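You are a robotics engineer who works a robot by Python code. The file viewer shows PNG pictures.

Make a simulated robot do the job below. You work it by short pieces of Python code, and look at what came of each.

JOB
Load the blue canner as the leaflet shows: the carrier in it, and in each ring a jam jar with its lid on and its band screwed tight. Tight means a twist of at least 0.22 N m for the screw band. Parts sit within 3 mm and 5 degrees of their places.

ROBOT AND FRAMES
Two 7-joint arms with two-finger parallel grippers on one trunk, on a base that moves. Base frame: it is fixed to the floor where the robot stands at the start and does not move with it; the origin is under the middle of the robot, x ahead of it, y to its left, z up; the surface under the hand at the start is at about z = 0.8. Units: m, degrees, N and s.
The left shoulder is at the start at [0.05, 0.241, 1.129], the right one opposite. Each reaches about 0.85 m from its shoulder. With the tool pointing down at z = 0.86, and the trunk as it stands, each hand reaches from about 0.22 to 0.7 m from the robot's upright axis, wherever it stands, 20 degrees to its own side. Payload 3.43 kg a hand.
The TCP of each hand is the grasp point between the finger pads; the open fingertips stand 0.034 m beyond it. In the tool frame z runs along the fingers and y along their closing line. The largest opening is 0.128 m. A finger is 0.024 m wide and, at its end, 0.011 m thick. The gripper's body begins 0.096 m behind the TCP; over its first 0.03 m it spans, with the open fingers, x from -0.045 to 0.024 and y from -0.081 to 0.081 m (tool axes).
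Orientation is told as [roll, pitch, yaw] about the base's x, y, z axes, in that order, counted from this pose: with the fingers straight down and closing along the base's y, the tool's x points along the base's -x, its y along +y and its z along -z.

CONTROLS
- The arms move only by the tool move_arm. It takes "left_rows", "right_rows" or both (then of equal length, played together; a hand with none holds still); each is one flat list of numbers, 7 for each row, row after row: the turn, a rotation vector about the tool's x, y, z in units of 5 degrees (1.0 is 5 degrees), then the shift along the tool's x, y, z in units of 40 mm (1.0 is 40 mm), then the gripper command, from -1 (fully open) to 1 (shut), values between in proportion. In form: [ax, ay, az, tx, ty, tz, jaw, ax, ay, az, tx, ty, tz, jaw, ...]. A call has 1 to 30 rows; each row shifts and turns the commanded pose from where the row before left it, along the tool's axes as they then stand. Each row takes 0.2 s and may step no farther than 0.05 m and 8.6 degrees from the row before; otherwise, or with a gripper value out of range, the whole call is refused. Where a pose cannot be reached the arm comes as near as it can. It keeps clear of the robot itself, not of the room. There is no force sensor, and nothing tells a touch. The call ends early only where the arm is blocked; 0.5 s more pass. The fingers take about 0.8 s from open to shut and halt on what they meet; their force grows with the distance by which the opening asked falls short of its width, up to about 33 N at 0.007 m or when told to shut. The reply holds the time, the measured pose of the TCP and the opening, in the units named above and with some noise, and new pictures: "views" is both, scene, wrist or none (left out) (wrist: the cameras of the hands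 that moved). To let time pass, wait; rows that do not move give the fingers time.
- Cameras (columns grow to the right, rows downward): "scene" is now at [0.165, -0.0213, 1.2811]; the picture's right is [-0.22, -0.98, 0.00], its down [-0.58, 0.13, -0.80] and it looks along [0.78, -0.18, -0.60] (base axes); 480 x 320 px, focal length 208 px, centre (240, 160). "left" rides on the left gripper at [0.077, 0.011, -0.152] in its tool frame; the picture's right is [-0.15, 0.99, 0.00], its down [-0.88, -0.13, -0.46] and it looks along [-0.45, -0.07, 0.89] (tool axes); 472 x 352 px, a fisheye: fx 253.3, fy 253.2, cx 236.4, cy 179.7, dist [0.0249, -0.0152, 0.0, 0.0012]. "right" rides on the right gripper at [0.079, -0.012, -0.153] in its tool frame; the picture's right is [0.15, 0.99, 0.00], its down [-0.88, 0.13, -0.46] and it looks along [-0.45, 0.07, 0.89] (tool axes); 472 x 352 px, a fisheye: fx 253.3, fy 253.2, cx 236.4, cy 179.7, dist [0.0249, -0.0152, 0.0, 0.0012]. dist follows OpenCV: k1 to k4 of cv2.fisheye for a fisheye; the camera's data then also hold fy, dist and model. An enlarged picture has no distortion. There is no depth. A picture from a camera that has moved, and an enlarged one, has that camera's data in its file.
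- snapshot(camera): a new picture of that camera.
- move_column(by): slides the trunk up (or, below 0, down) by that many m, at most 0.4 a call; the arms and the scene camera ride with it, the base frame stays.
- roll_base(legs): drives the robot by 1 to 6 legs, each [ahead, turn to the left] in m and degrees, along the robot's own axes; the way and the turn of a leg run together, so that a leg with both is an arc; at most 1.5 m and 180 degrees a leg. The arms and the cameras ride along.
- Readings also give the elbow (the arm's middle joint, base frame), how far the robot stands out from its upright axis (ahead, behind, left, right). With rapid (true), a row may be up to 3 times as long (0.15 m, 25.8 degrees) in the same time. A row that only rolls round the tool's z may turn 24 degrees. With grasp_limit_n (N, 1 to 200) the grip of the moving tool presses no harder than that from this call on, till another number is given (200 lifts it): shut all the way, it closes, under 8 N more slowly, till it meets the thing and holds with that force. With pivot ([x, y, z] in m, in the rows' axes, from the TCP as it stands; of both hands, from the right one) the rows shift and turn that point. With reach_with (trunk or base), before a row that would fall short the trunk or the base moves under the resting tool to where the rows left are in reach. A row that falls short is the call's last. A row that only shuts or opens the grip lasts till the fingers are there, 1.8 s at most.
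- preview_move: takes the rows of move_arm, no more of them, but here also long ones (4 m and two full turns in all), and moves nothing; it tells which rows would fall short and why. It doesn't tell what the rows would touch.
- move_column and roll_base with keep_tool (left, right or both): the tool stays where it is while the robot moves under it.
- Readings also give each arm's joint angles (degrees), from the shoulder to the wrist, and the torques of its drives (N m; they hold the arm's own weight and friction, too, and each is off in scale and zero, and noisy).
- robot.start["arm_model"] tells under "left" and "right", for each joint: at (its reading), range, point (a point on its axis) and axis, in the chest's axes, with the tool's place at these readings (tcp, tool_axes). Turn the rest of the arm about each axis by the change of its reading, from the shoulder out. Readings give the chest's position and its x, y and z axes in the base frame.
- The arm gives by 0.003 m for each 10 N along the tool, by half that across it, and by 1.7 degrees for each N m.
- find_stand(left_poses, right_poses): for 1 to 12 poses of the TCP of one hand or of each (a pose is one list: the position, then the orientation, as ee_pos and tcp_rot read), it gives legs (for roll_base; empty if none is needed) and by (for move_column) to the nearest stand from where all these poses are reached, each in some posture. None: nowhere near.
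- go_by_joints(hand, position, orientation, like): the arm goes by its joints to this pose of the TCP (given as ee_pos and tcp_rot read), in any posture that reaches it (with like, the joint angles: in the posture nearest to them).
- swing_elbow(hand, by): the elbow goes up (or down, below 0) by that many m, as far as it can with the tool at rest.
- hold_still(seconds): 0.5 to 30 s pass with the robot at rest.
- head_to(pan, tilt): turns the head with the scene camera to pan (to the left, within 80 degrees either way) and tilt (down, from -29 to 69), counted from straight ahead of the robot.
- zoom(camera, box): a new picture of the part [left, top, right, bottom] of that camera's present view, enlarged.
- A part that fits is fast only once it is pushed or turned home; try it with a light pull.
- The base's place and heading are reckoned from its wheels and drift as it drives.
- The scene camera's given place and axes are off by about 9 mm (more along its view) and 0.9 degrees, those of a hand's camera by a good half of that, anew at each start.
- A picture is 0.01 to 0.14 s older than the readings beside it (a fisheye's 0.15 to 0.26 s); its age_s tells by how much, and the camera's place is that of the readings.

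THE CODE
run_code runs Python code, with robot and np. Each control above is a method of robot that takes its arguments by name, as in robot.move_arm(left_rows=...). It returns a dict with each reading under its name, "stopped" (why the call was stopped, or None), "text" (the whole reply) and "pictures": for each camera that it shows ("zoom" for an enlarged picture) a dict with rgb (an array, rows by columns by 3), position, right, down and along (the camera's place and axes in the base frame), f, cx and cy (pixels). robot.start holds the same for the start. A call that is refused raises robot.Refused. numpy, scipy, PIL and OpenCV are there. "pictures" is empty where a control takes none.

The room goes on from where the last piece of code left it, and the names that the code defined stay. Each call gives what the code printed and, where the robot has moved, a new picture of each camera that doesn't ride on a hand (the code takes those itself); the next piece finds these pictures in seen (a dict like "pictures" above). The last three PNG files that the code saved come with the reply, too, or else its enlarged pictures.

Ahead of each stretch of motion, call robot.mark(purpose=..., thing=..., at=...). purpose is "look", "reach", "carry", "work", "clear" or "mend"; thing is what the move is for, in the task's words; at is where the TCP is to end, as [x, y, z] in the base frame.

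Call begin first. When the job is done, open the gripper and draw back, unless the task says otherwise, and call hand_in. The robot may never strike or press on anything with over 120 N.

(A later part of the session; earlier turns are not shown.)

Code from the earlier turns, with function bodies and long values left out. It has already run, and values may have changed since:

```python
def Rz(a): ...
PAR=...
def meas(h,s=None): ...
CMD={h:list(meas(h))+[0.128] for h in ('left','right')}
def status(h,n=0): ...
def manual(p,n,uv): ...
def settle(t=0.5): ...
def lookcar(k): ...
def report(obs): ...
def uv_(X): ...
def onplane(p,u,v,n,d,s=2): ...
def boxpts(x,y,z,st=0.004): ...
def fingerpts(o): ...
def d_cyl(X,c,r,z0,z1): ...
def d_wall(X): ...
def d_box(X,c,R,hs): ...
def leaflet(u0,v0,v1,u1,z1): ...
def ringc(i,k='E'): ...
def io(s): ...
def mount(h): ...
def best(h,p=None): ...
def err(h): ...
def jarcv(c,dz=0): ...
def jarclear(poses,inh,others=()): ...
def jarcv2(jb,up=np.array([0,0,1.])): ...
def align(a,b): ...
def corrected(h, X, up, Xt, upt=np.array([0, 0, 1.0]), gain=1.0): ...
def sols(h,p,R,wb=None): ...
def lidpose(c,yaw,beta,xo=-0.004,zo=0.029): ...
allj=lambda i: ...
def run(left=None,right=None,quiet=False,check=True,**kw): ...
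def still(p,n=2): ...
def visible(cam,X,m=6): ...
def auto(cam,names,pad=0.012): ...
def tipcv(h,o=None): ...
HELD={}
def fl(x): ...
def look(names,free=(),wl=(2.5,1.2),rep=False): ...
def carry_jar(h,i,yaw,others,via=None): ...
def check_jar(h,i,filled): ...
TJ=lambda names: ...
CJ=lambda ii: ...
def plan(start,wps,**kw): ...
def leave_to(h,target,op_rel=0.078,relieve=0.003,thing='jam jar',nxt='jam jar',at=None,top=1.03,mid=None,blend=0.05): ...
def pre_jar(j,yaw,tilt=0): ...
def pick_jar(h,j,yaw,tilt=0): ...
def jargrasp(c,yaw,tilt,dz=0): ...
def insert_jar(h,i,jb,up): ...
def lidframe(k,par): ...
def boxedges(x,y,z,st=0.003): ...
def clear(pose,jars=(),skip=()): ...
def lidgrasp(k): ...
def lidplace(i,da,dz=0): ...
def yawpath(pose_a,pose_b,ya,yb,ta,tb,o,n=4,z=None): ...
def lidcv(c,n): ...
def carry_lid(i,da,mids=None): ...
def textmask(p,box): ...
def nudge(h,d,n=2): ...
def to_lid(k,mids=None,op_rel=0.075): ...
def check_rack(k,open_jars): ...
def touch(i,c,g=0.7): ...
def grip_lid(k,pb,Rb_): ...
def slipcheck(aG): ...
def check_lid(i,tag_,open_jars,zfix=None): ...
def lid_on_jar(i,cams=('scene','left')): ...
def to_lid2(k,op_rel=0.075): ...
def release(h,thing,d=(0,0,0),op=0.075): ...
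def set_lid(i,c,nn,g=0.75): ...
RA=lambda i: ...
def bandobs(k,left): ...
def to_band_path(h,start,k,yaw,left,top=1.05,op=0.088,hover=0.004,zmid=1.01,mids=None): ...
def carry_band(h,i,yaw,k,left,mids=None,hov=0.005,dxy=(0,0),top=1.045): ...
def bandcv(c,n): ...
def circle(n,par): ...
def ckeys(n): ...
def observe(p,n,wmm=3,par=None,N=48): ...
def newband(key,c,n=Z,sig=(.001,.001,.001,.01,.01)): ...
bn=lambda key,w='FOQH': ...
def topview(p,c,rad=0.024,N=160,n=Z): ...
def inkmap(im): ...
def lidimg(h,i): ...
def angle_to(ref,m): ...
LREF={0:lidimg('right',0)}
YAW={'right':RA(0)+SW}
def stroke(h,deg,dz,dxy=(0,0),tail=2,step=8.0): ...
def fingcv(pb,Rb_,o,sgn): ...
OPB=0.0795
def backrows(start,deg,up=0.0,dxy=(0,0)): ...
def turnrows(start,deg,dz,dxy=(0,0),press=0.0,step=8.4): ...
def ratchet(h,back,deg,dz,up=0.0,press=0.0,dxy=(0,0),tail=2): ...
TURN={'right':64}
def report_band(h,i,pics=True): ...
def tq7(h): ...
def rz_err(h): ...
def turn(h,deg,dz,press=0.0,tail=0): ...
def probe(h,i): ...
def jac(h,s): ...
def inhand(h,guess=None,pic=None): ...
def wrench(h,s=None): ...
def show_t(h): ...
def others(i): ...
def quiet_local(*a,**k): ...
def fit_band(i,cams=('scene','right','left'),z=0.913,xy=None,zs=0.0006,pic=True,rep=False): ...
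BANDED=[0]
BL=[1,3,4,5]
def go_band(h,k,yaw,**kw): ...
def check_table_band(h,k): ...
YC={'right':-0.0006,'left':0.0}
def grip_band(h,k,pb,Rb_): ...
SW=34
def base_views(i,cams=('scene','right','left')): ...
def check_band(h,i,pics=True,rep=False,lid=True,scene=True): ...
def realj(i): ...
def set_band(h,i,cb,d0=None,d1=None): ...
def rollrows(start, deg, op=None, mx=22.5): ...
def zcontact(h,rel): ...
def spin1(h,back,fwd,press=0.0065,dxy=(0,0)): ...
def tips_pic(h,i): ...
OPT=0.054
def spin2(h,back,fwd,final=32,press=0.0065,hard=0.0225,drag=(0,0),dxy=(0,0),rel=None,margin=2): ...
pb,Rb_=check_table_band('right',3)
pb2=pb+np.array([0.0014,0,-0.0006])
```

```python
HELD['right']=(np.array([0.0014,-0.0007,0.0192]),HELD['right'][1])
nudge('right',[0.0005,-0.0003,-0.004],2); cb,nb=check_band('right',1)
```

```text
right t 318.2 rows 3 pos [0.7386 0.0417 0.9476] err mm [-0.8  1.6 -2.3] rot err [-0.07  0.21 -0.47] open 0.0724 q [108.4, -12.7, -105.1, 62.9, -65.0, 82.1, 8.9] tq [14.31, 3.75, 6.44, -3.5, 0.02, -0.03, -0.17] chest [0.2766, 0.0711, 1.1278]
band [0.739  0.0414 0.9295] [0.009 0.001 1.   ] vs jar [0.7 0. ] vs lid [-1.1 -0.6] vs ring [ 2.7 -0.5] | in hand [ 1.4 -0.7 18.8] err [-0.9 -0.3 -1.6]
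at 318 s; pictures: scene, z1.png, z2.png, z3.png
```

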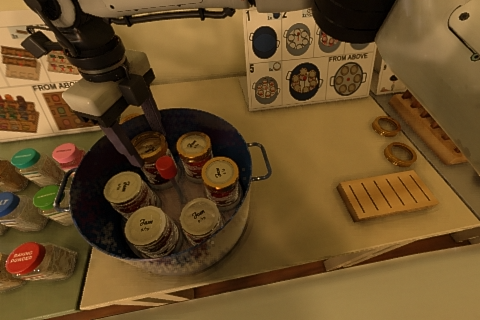

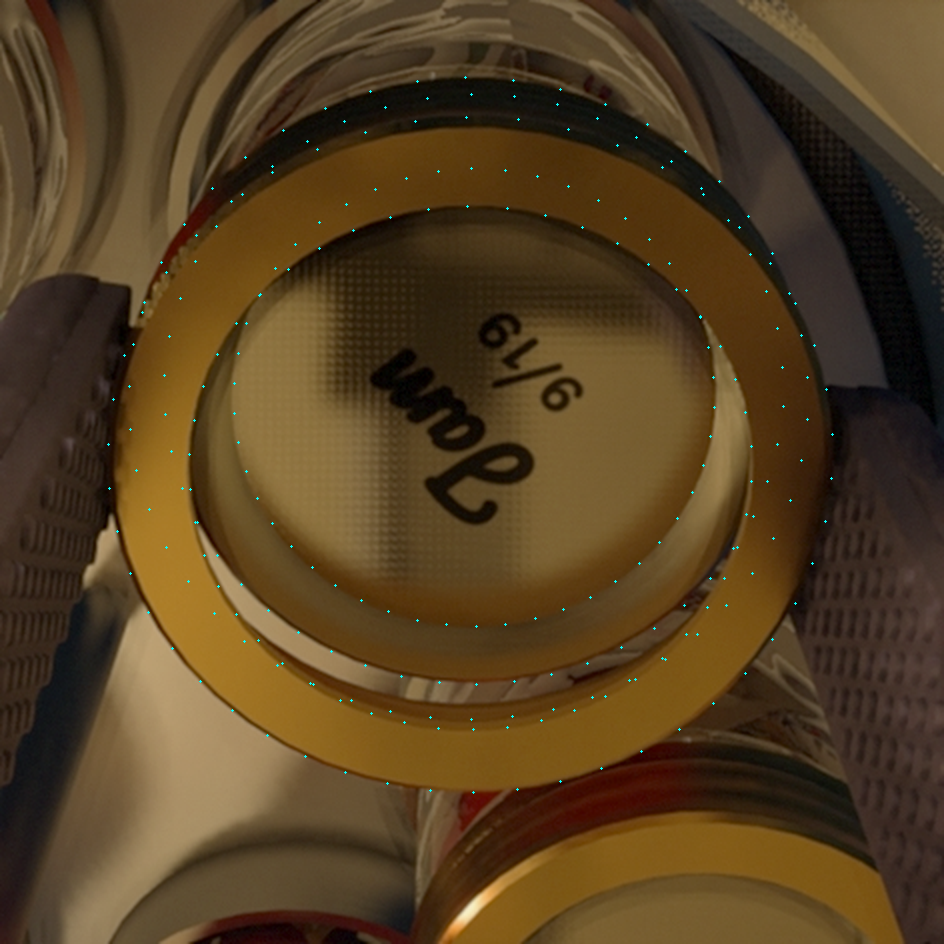

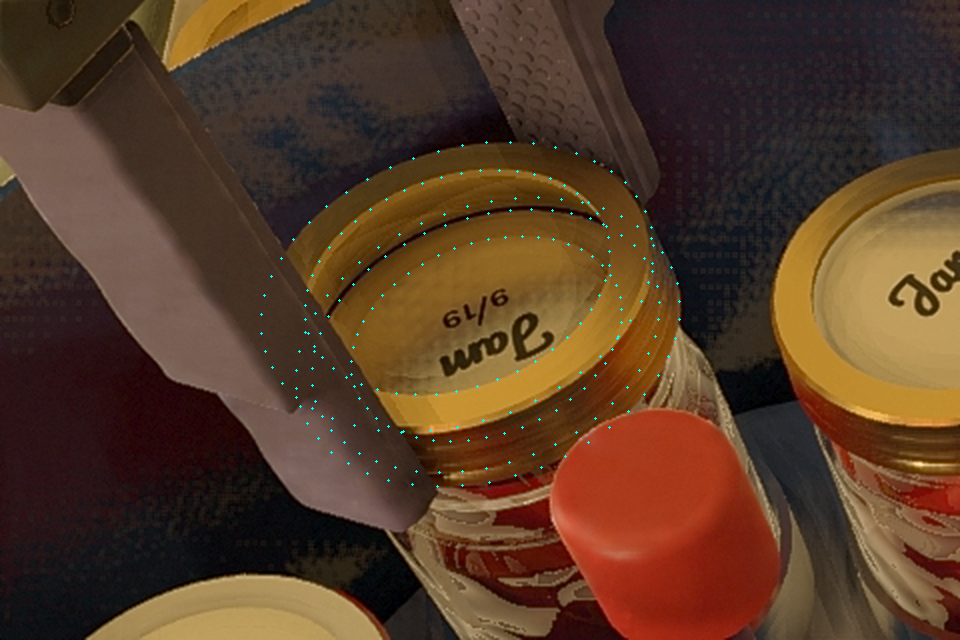

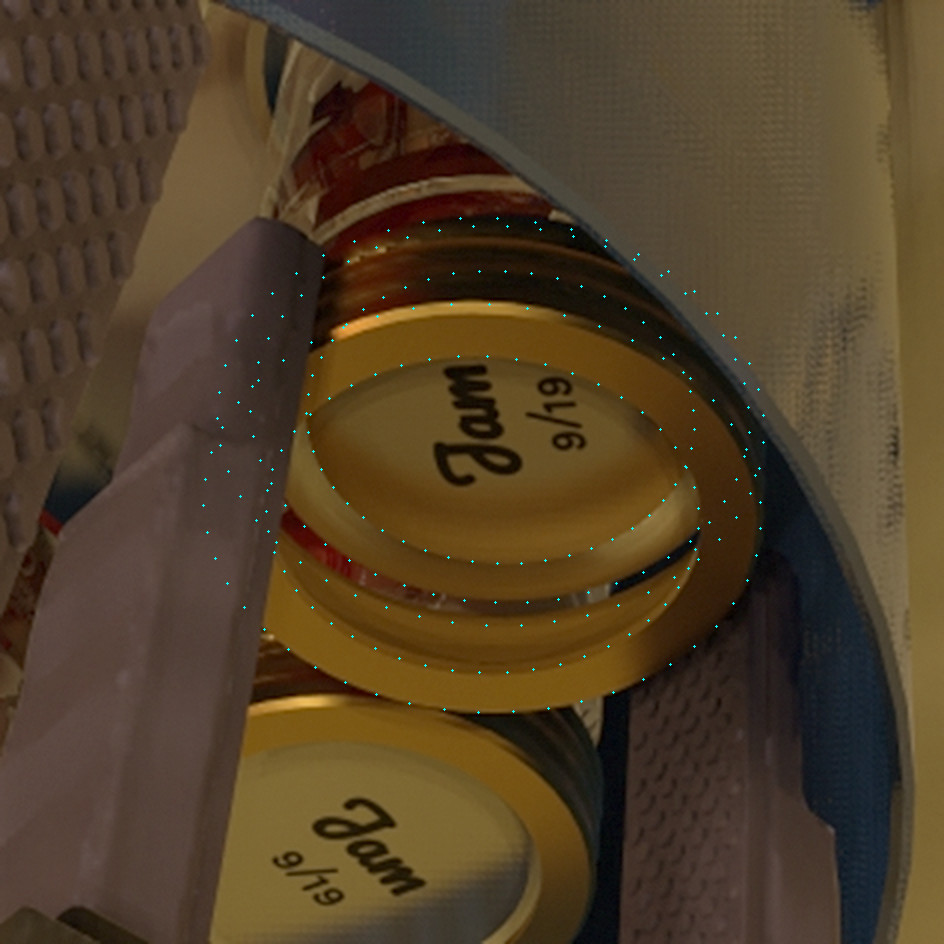

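```python
h='right'; c0,R,o=CMD[h]; d0=np.array([0.0011,0.0005]); d1=np.array([-0.0003,0.0001]); zt=0.9162+HELD[h][0][2]; H=c0[2]-zt; print(H)
run(right=still([(c0+np.r_[d,-z],R,o) for z,d in ((0,d0),(0.0008,d0),(0.0028,d0),(0.0048,0.7*d0+0.3*d1),(0.0062,d1),(0.0105,d1),(H,d1))],1))
z=meas(h)[0][2]-HELD[h][0][2]; print('band top by reading',round(z,4)); cb,nb=check_band(h,1,lid=False)
```

```text
0.014533123853455843
right t 320.2 rows 8 pos [0.7377 0.0404 0.9358] err mm [-1.4  0.2  0.4] rot err [-0.08 -0.49 -0.07] open 0.0724 q [107.5, -12.4, -105.8, 64.2, -66.1, 80.5, 9.4] tq [12.75, 4.26, 5.01, -2.76, -0.14, -0.21, -0.18] chest [0.2775, 0.0719, 1.1269]
band top by reading 0.9166
band [0.7388 0.0409 0.9197] [0.009 0.    1.   ] vs jar [ 0.5 -0.4] vs lid [-1.3 -1. ] vs ring [ 2.5 -1. ] | in hand [ 1.3 -0.6 17.7] err [-0.9 -0.7  2. ]
at 320 s; pictures: scene, z1.png, z2.png, z3.png
```

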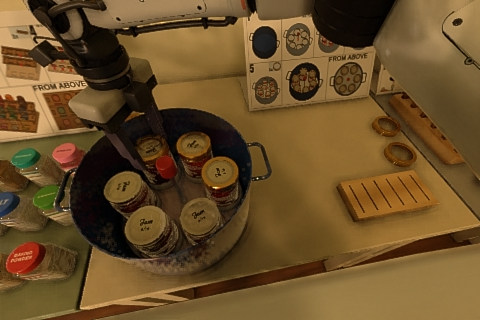

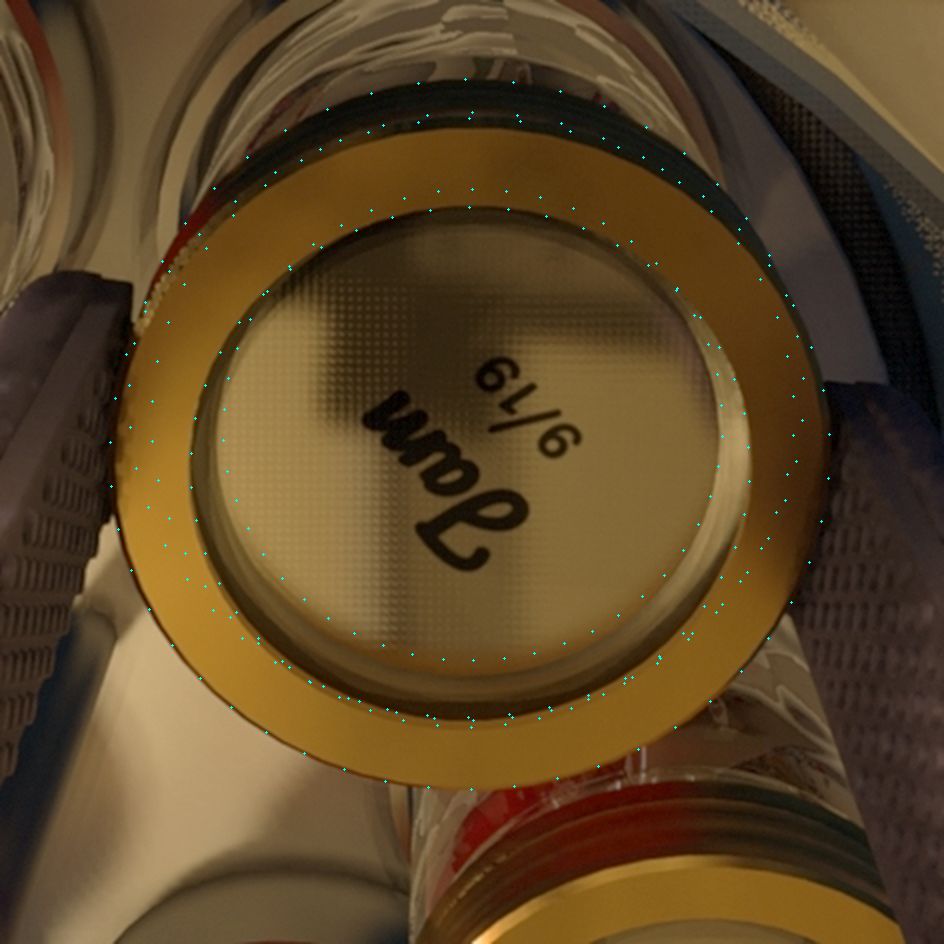

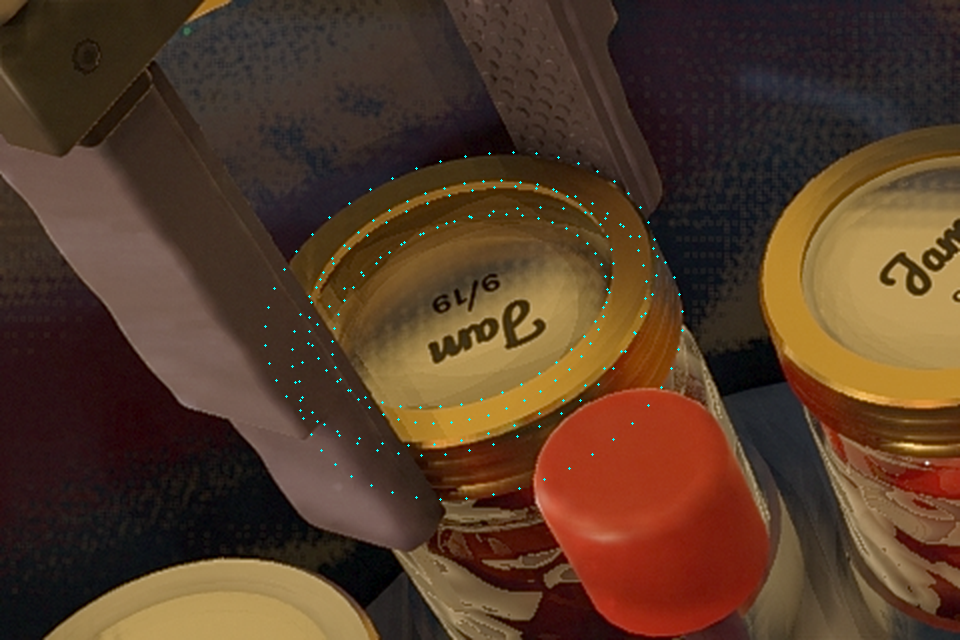

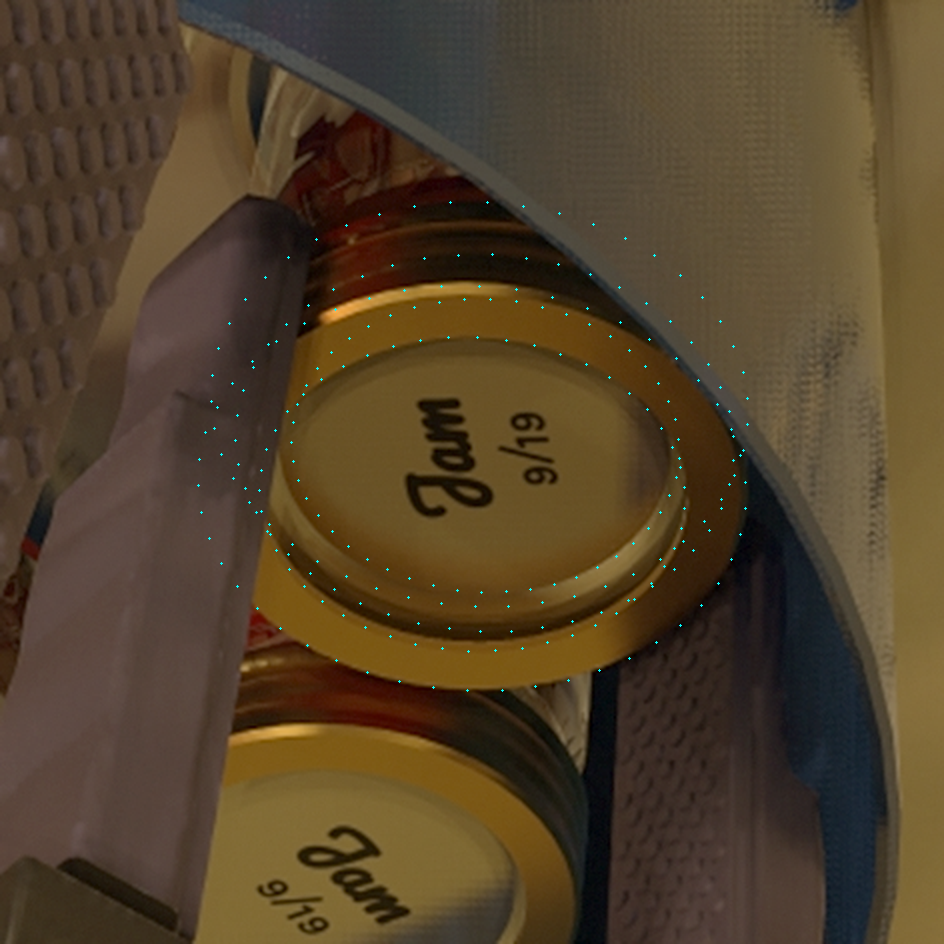

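```python
def gturn(h,deg,dz,dxy=(0,0),tail=2):
    c0,R,o=CMD[h]; x=(HELD[h][0]-[0,YC[h],0])*[1,1,0]; piv=c0+R@x; n=int(np.ceil(deg/8.4)); P=[]
    for t in np.arange(1,n+1)/n:
        Q=Rz(-deg*t)@R; P.append((piv+np.r_[dxy,-dz]*t-Q@x,Q,o))
    run(**{h:still(P,tail)}); YAW[h]-=deg; TURN[h]+=deg
def spin1(h,i,back,fwd,press=0.0065,dxy=(0,0),margin=1):
    c0,R,o=CMD[h]; zc=zcontact(h,TURN[h]); xy=c0[:2]+(R@((HELD[h][0]-[0,YC[h],0])*[1,1,0]))[:2]+dxy
    z1=c0[2]+0.003; P=[(np.r_[c0[:2],z1],R,o),(np.r_[c0[:2],z1],R,OPB),(np.r_[c0[:2],z1+0.008],R,OPB),(np.r_[xy,zc+0.005],R,OPB)]
    P+=rollrows(P[-1],-back,OPT) if back>60 else [(P[-1][0],R,OPB),(P[-1][0],R,OPT)]; R1=P[-1][1]; back=back if back>60 else 0
    P+=[(np.r_[xy,z],R1,OPT) for z in (zc+0.002,zc-0.003,zc-press)]; P+=rollrows(P[-1],fwd)
    cl=[min(list(clear((np.r_[p[:2],p[2] if j<4 else max(p[2],zc-0.003)],Q,max(o_,0.072) if j==0 else o_),jars=realj(i),skip=('table',)).values())+[99]) for j,(p,Q,o_) in enumerate(P)]; print(len(P),cl); assert min(cl)>=margin
    run(**{h:still(P,2)}); YAW[h]+=back-fwd; TURN[h]+=fwd
PAR['L1z'][:2]=cb[:2]; LREF[1]=lidimg(h,1); TURN[h]=0; HELD[h]=(np.array([0.0013,-0.0006,0.0185]),HELD[h][1])
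robot.mark(purpose='work',thing='screw band',at=fl(np.r_[ringc(1,'F')[:2],0.9467]))
gturn(h,64,0.0017,(-0.0015,0.0007)); cb,nb=check_band(h,1,lid=False); PAR['L1z'][:2]=cb[:2]; probe(h,1)
```

```text
right t 322.3 rows 10 pos [0.739  0.0416 0.9357] err mm [ 1.7 -0.7  2. ] rot err [-0.32  0.01 -0.27] open 0.0724 q [112.3, -14.6, -112.8, 63.5, -57.3, 76.7, 70.9] tq [12.17, 3.75, 4.36, -3.7, 0.08, -0.07, -0.14] chest [0.277, 0.0702, 1.1264]
band [0.7381 0.0412 0.9182] [0.001 0.004 1.   ] vs jar [-0.2 -0.2] vs lid [-0.7  0.3] vs ring [ 1.8 -0.7] | in hand [ 1.3 -0.7 17.8] err [-0.6 -1.2  2.3]
turn 64 lid 1.25 rel 62.75 tq7 -0.14 rz -0.27 dz 2.0 z 0.9357
at 322 s; pictures: scene, z1.png, z2.png, z3.png
```

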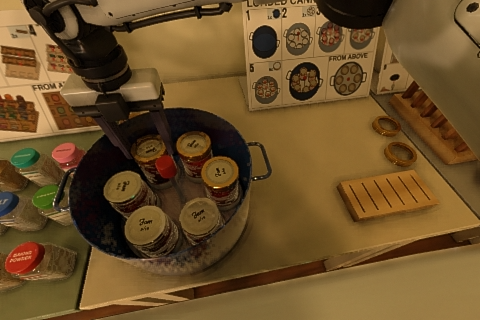

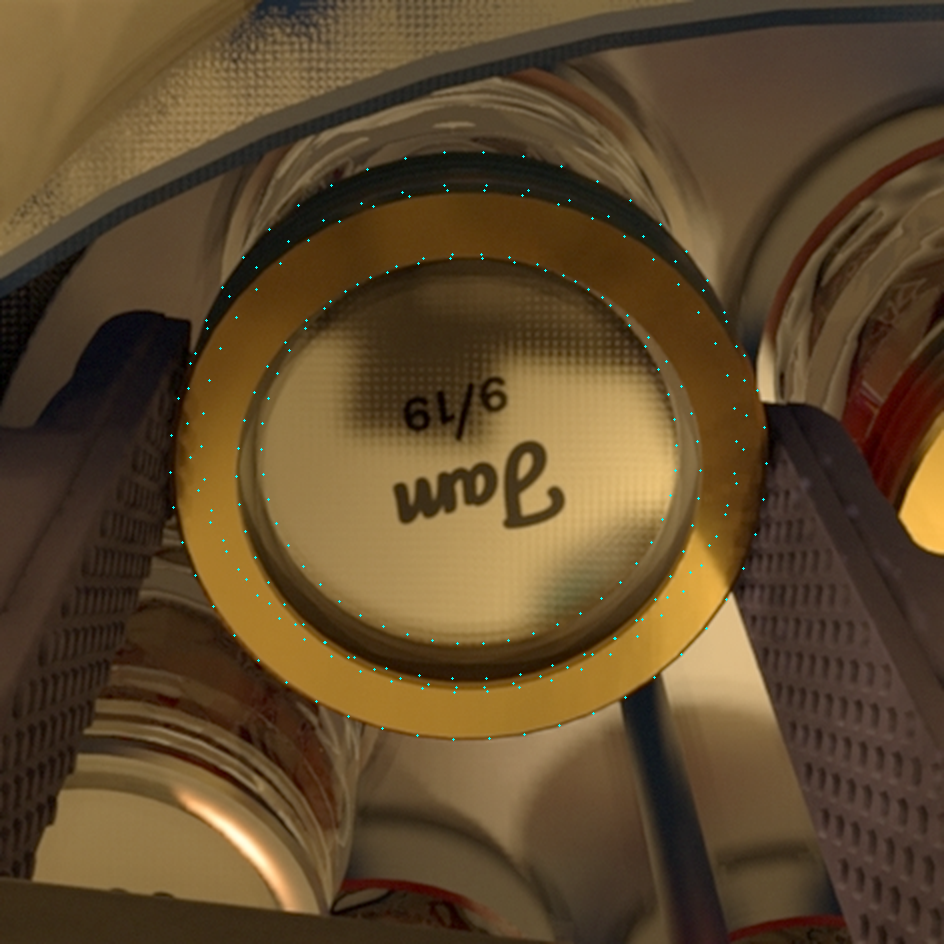

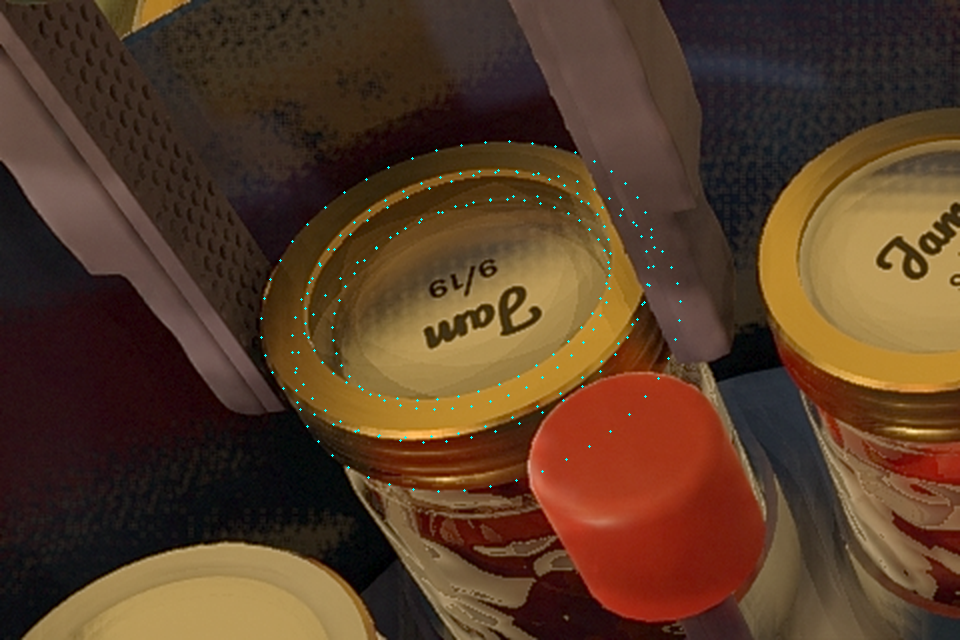

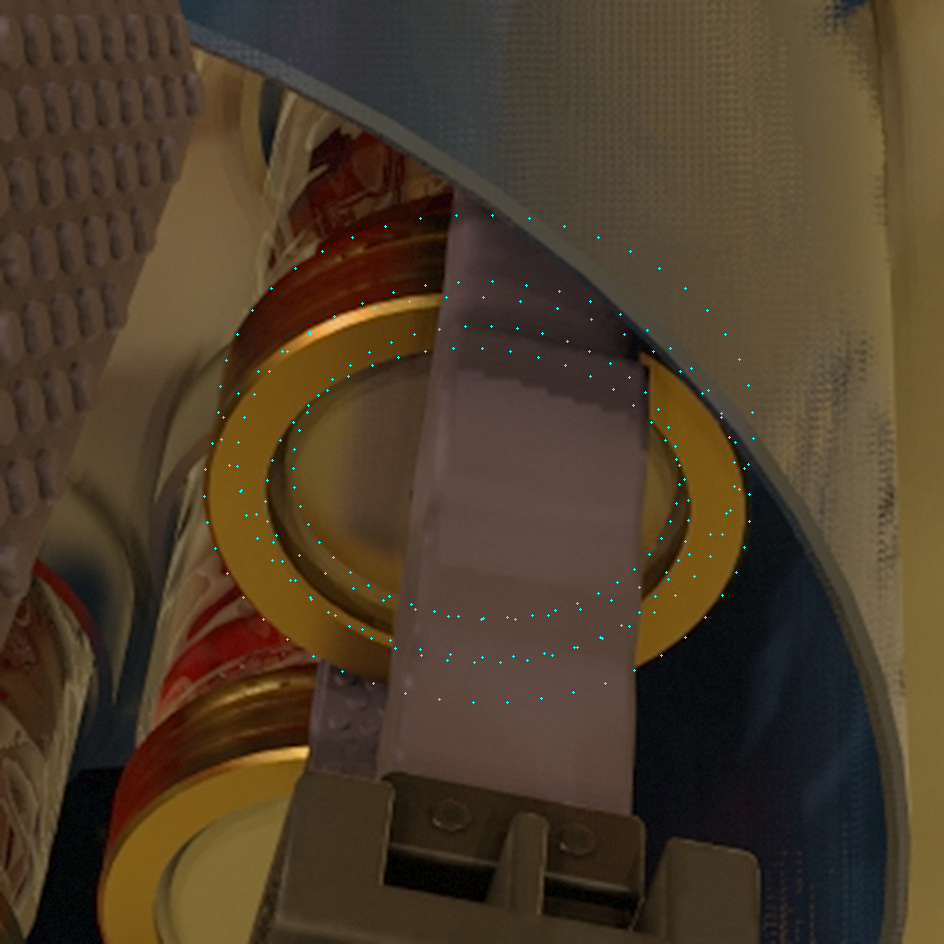

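```python
spin1('right',1,165,206,dxy=(0.0,0.0005)); la=probe('right',1); tips_pic('right',1)
```

```text
27 [6, 3, 4, 4, 17, 18, 19, 10, 6, 5, 5, 6, 9, 9, 9, 9, 6, 5, 5, 6, 10, 16, 17, 16, 10, 6, 5]
right t 328.6 rows 29 pos [0.7379 0.0404 0.9502] err mm [-0.6 -1.9  5. ] rot err [-0.09 -0.05  0.13] open 0.0543 q [116.8, -15.6, -116.8, 63.1, -50.3, 74.9, 108.8] tq [9.7, 1.94, 2.51, -1.9, 0.17, -0.17, -0.08] chest [0.2768, 0.0702, 1.1262]
turn 270 lid 2.0 rel 268.0 tq7 -0.08 rz 0.13 dz 5.0 z 0.9502
at 329 s; pictures: scene, z1.png, z2.png
```

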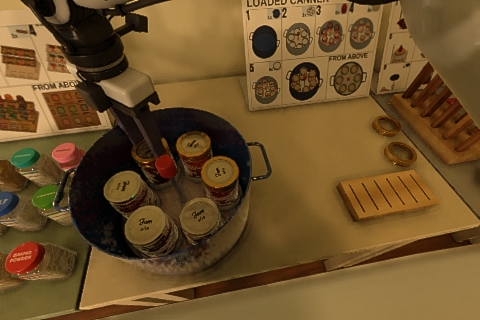

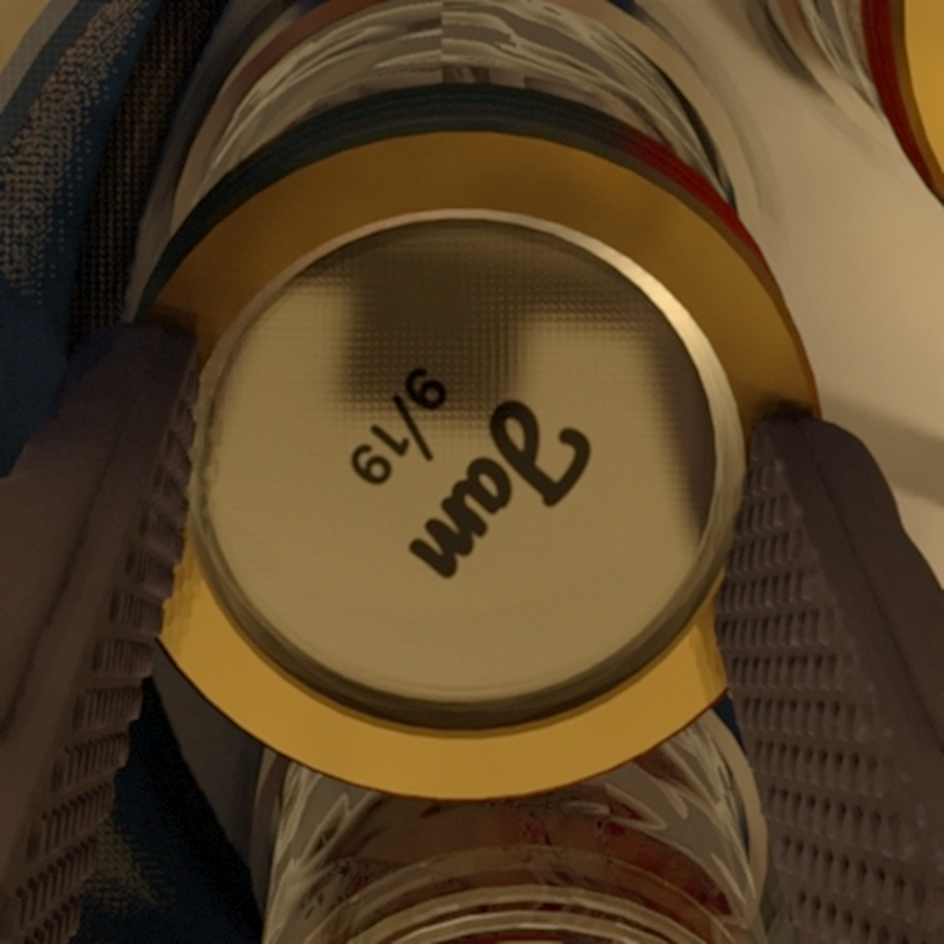

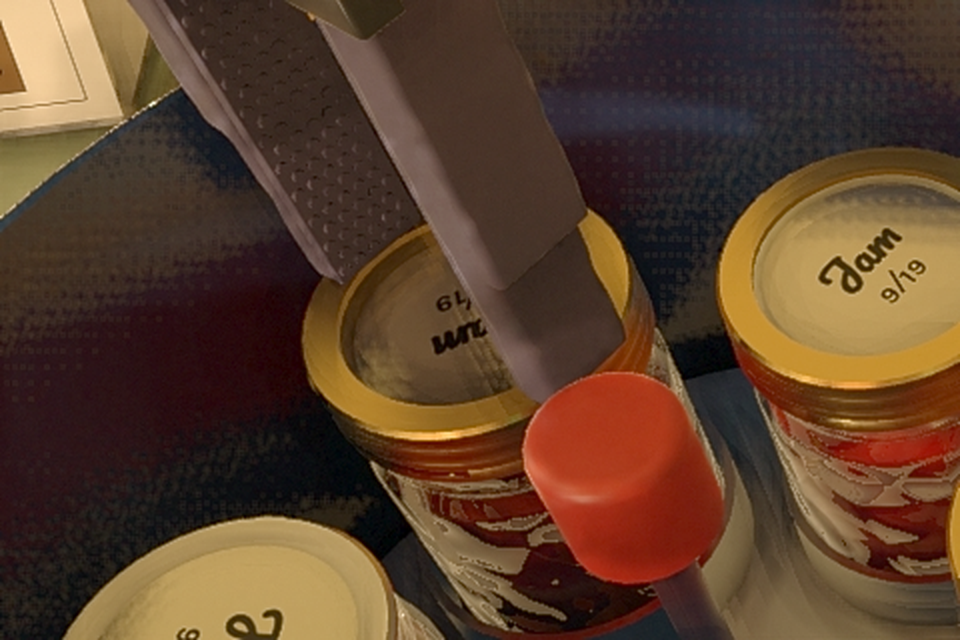

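```python
spin2('right',215,174,final=34,hard=0.025,rel=268,dxy=(-0.0003,0.0)); probe('right',1); tips_pic('right',1)
```

```text
31 [5, 5, 6, 11, 20, 29, 17, 9, 5, 6, 5, 8, 12, 12, 11, 8, 5, 6, 5, 9, 17, 29, 18, 13, 12, 12, 11, 9, 8, 6, 6]
right t 335.6 rows 0 pos [0.7394 0.0428 0.9474] err mm [ 1.2  0.5 25.8] rot err [ 0.06 -0.08  0.73] open 0.0545 q [114.0, -15.3, -113.9, 61.8, -54.2, 76.8, 102.0] tq [-6.81, -4.97, -9.77, 5.81, -0.3, -0.63, 0.24] chest [0.273, 0.0718, 1.1262]
335.6 tq7 0.24 rz 0.73 j7 102.0 [  4.63  -3.12 -61.94   0.4    0.24  -0.43] 0.0545 dz 25.8
336.1 tq7 0.14 rz 0.53 j7 102.1 [  4.48  -2.9  -61.7    0.4    0.08  -0.33] 0.0545 dz 25.8
turn 478 lid 21.25 rel 456.75 tq7 0.14 rz 0.53 dz 25.8 z 0.9474
at 336 s; pictures: scene, z1.png, z2.png
```

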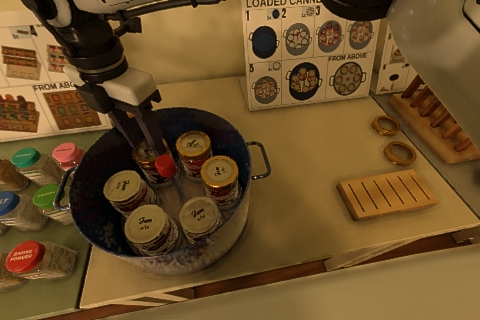

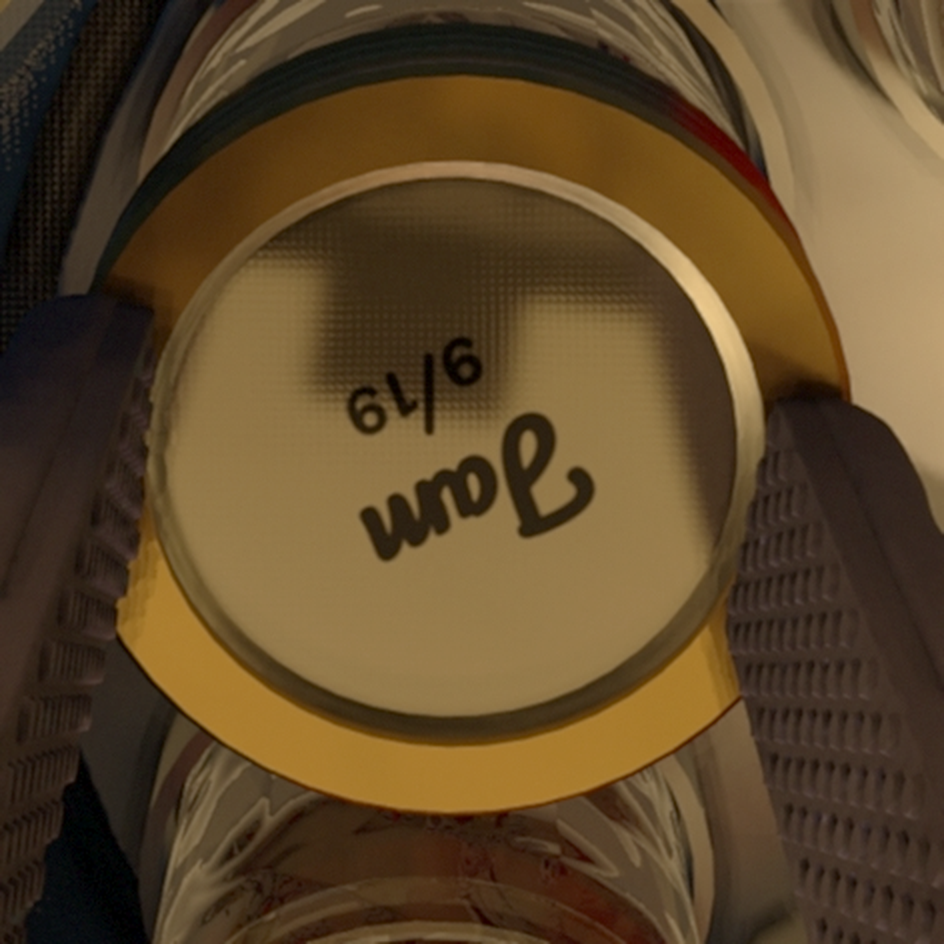

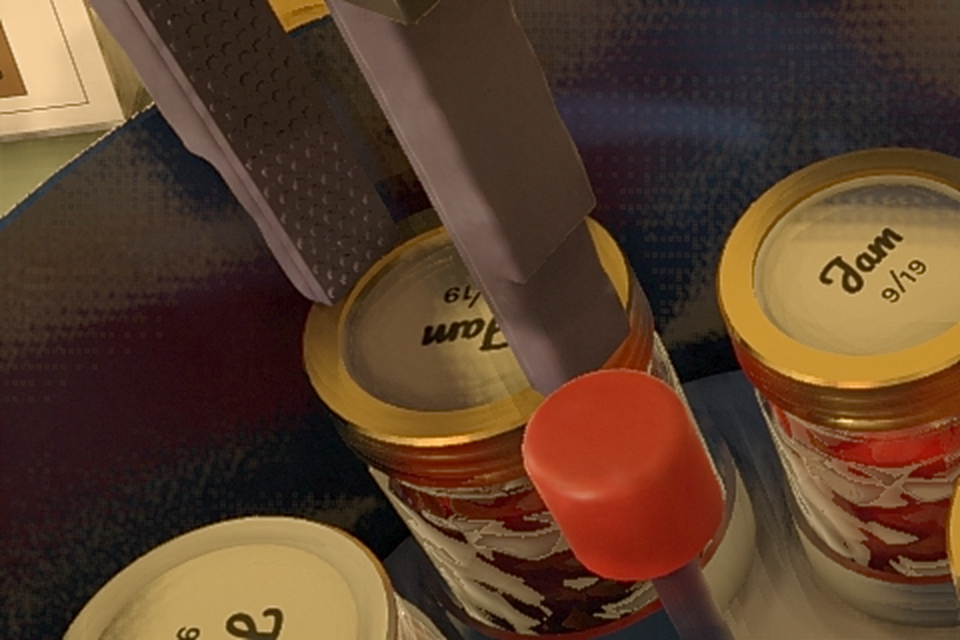

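```python
fit_band(1,cams=('right','left'),pic=False); BANDED.append(1)
go_band('right',5,-155,top=1.035,zmid=1.0)
fit_band(1,cams=('scene','left'),pic=False)
pb,Rb_=check_table_band('right',5)
base_views(4,('scene','left')); lid_on_jar(4)
```

```text
band 1 [0.7383 0.0418 0.9123] [ 0.002 -0.005  1.   ] vs ring [ 2.  -0.1]
24 [2, 7, 19, 99, 99, 36, 33, 31, 37, 99, 99, 99, 99, 99, 99, 99, 99, 99, 99, 99, 99, 35, 24, 24]
right t 341.3 rows 26 pos [ 0.5813 -0.5967  0.8372] err mm [-4.7  0.  -4.3] rot err [ 0.03 -0.3  -0.3 ] open 0.0884 q [103.0, 60.3, -123.5, 62.3, -73.3, 73.5, -27.2] tq [13.33, -3.28, 6.58, -2.11, 0.0, 0.09, -0.14] chest [0.2771, 0.0711, 1.1258]
band 1 [0.7375 0.0413 0.9129] [-0.001 -0.001  1.   ] vs ring [ 1.2 -0.5]
band moved mm [ 0.1001 -1.1597]
band in hand [0.004  0.0006 0.0223] err [-4.0527 -0.9969 -2.2571]
s2 U4z 19 -0.31/0.32 | s2 T4z 37 -0.30/0.30 | s2 P4z 53 0.18/0.18 | l2 U4z 15 0.01/0.03 | l2 T4z 16 0.03/0.12 | l2 P4z 39 -0.02/0.10 | 
L4z [553.9313   5.8549 910.7279  -3.7748 -12.1664] [0.1 0.1 0.1 5.8 5.7]
lid 4 off jar mm [ 0.0291  0.5363 -0.2221] [0.0038 0.0122 0.9999]
at 341 s; pictures: scene, z2.png, z3.png, z1.png
```

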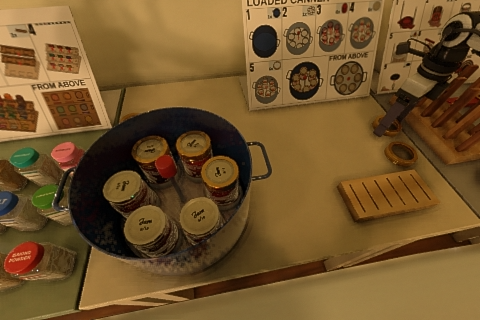

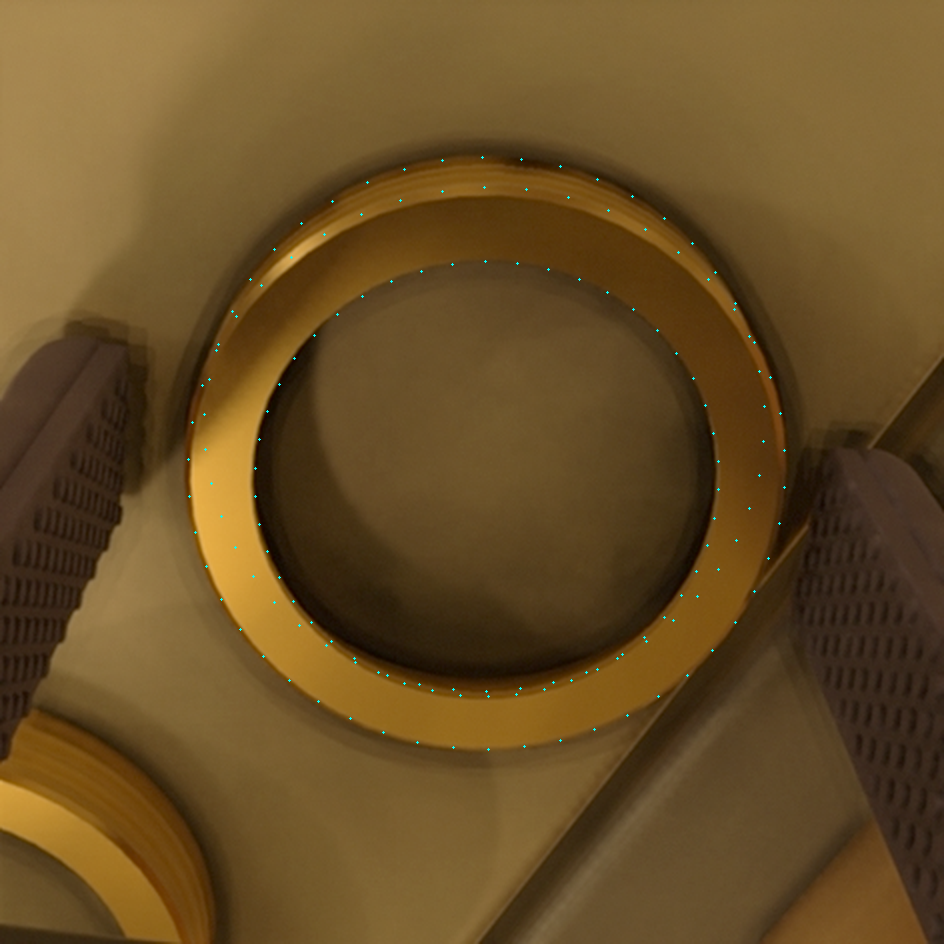

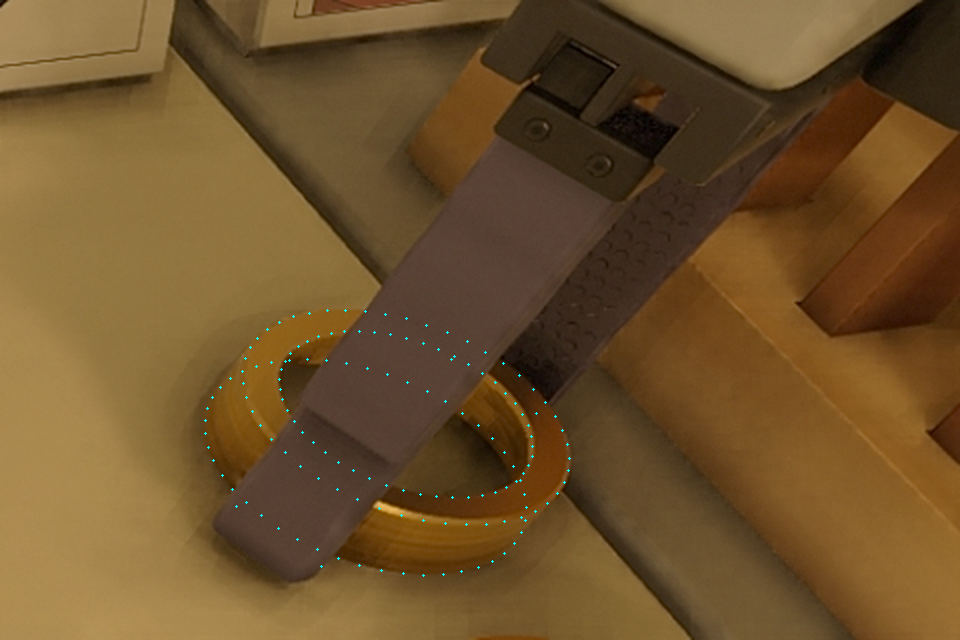

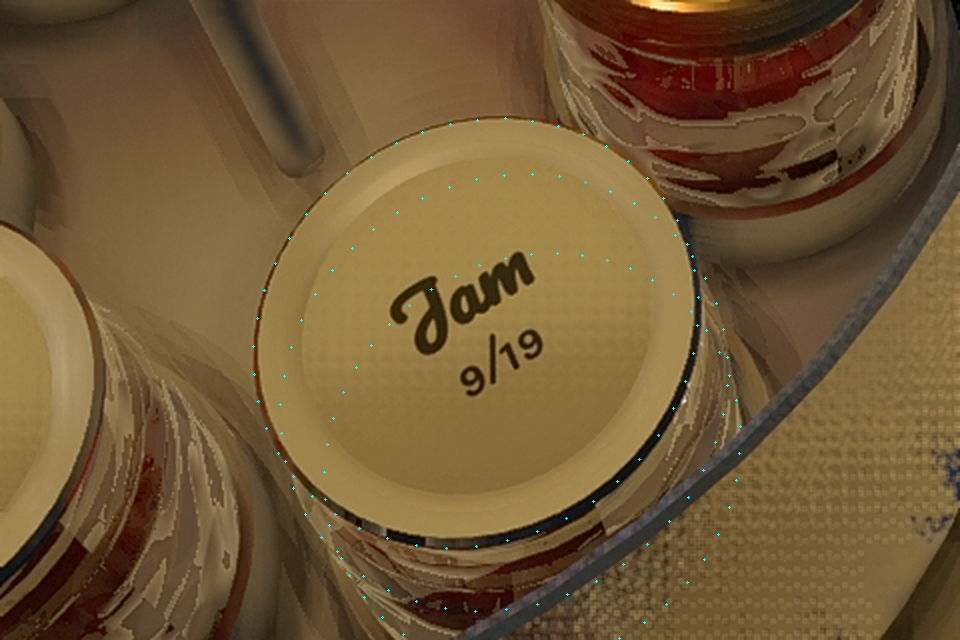

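```python
pb2=pb+np.array([0.0005,0,0.0003])
grip_band('right',5,pb2,Rb_); BL.remove(5)
YAW['right']=RA(4)-360+SW-1
carry_band('right',4,YAW['right'],5,BL,hov=0.006)
cb,nb=check_band('right',4,rep=True,scene=False)
```

```text
move mm [ 3.5786 -0.763  -2.0431]
right t 343.2 rows 3 pos [ 0.5863 -0.5967  0.837 ] err mm [-3.2  0.8 -2.5] rot err [ 0.13 -0.29 -0.4 ] open 0.0726 q [102.3, 59.2, -123.1, 60.8, -72.8, 73.5, -27.7] tq [13.14, -3.22, 6.73, -2.15, 0.08, 0.07, -0.2] chest [0.2771, 0.071, 1.1258]
opening 0.0726 in hand [-0.001  -0.0003  0.0225] [ 0.0188 -0.0012 -0.9998]
23 [25, 406, 400, 396, 379, 346, 307, 268, 229, 191, 155, 120, 89, 65, 48, 39, 41, 42, 44, 23, 14, 9, 9]
right t 348.8 rows 25 pos [0.5536 0.006  0.9561] err mm [-1.2  0.2 -1.4] rot err [ 0.07  0.07 -0.27] open 0.0726 q [124.5, 5.5, -105.1, 114.7, -61.1, 67.5, 35.0] tq [10.94, 3.69, 6.54, -3.88, 0.07, 0.06, -0.21] chest [0.2765, 0.0713, 1.1267]
r2 FB4 35 0.06/0.11 | r2 OB4 41 -0.07/0.07 | r2 QB4 21 -0.10/0.10 | r2 HB4 19 -0.05/0.05 | r2 P4z 58 0.06/0.20 | l2 FB4 21 0.05/0.12 | l2 OB4 19 0.30/0.30 | l2 QB4 12 0.11/0.15 | l2 HB4 14 0.22/0.22 | l2 P4z 27 -0.11/0.32 | s2 can 51 0.18/0.45 | s2 OB0 8 -0.05/0.11 | s2 OB1 12 0.05/0.33 | s2 QB1 9 -0.23/0.46 | s2 T2z 30 0.11/0.16 | s2 T3z 20 -0.11/0.12 | s2 OB5 19 -0.28/0.28 | s2 QB5 24 0.02/0.07 | r2 can 31 0.06/0.32 | r2 OB0 22 0.17/0.30 | r2 QB0 26 -0.36/0.37 | r2 T3z 72 -0.17/0.35 | r2 OB5 33 0.09/0.14 | r2 QB5 24 0.04/0.15 | l2 can 33 0.01/0.40 | l2 OB0 36 -0.10/0.11 | l2 QB0 31 0.20/0.20 | l2 OB1 35 -0.09/0.10 | l2 QB1 16 -0.13/0.15 | l2 T2z 19 -0.12/0.38 | l2 T3z 36 -0.37/0.37 | l2 QB5 23 -0.08/0.17 | 
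band [0.554  0.0052 0.9362] [0.008 0.002 1.   ] vs jar [ 0.1 -0.1] vs lid [ 0.  -0.6] vs ring [-0.7  1.5] | in hand [-0.  -0.7 20.8] err [-0.3 -1.2 -0.5]
at 349 s; pictures: scene, z1.png, z2.png, z3.png
```

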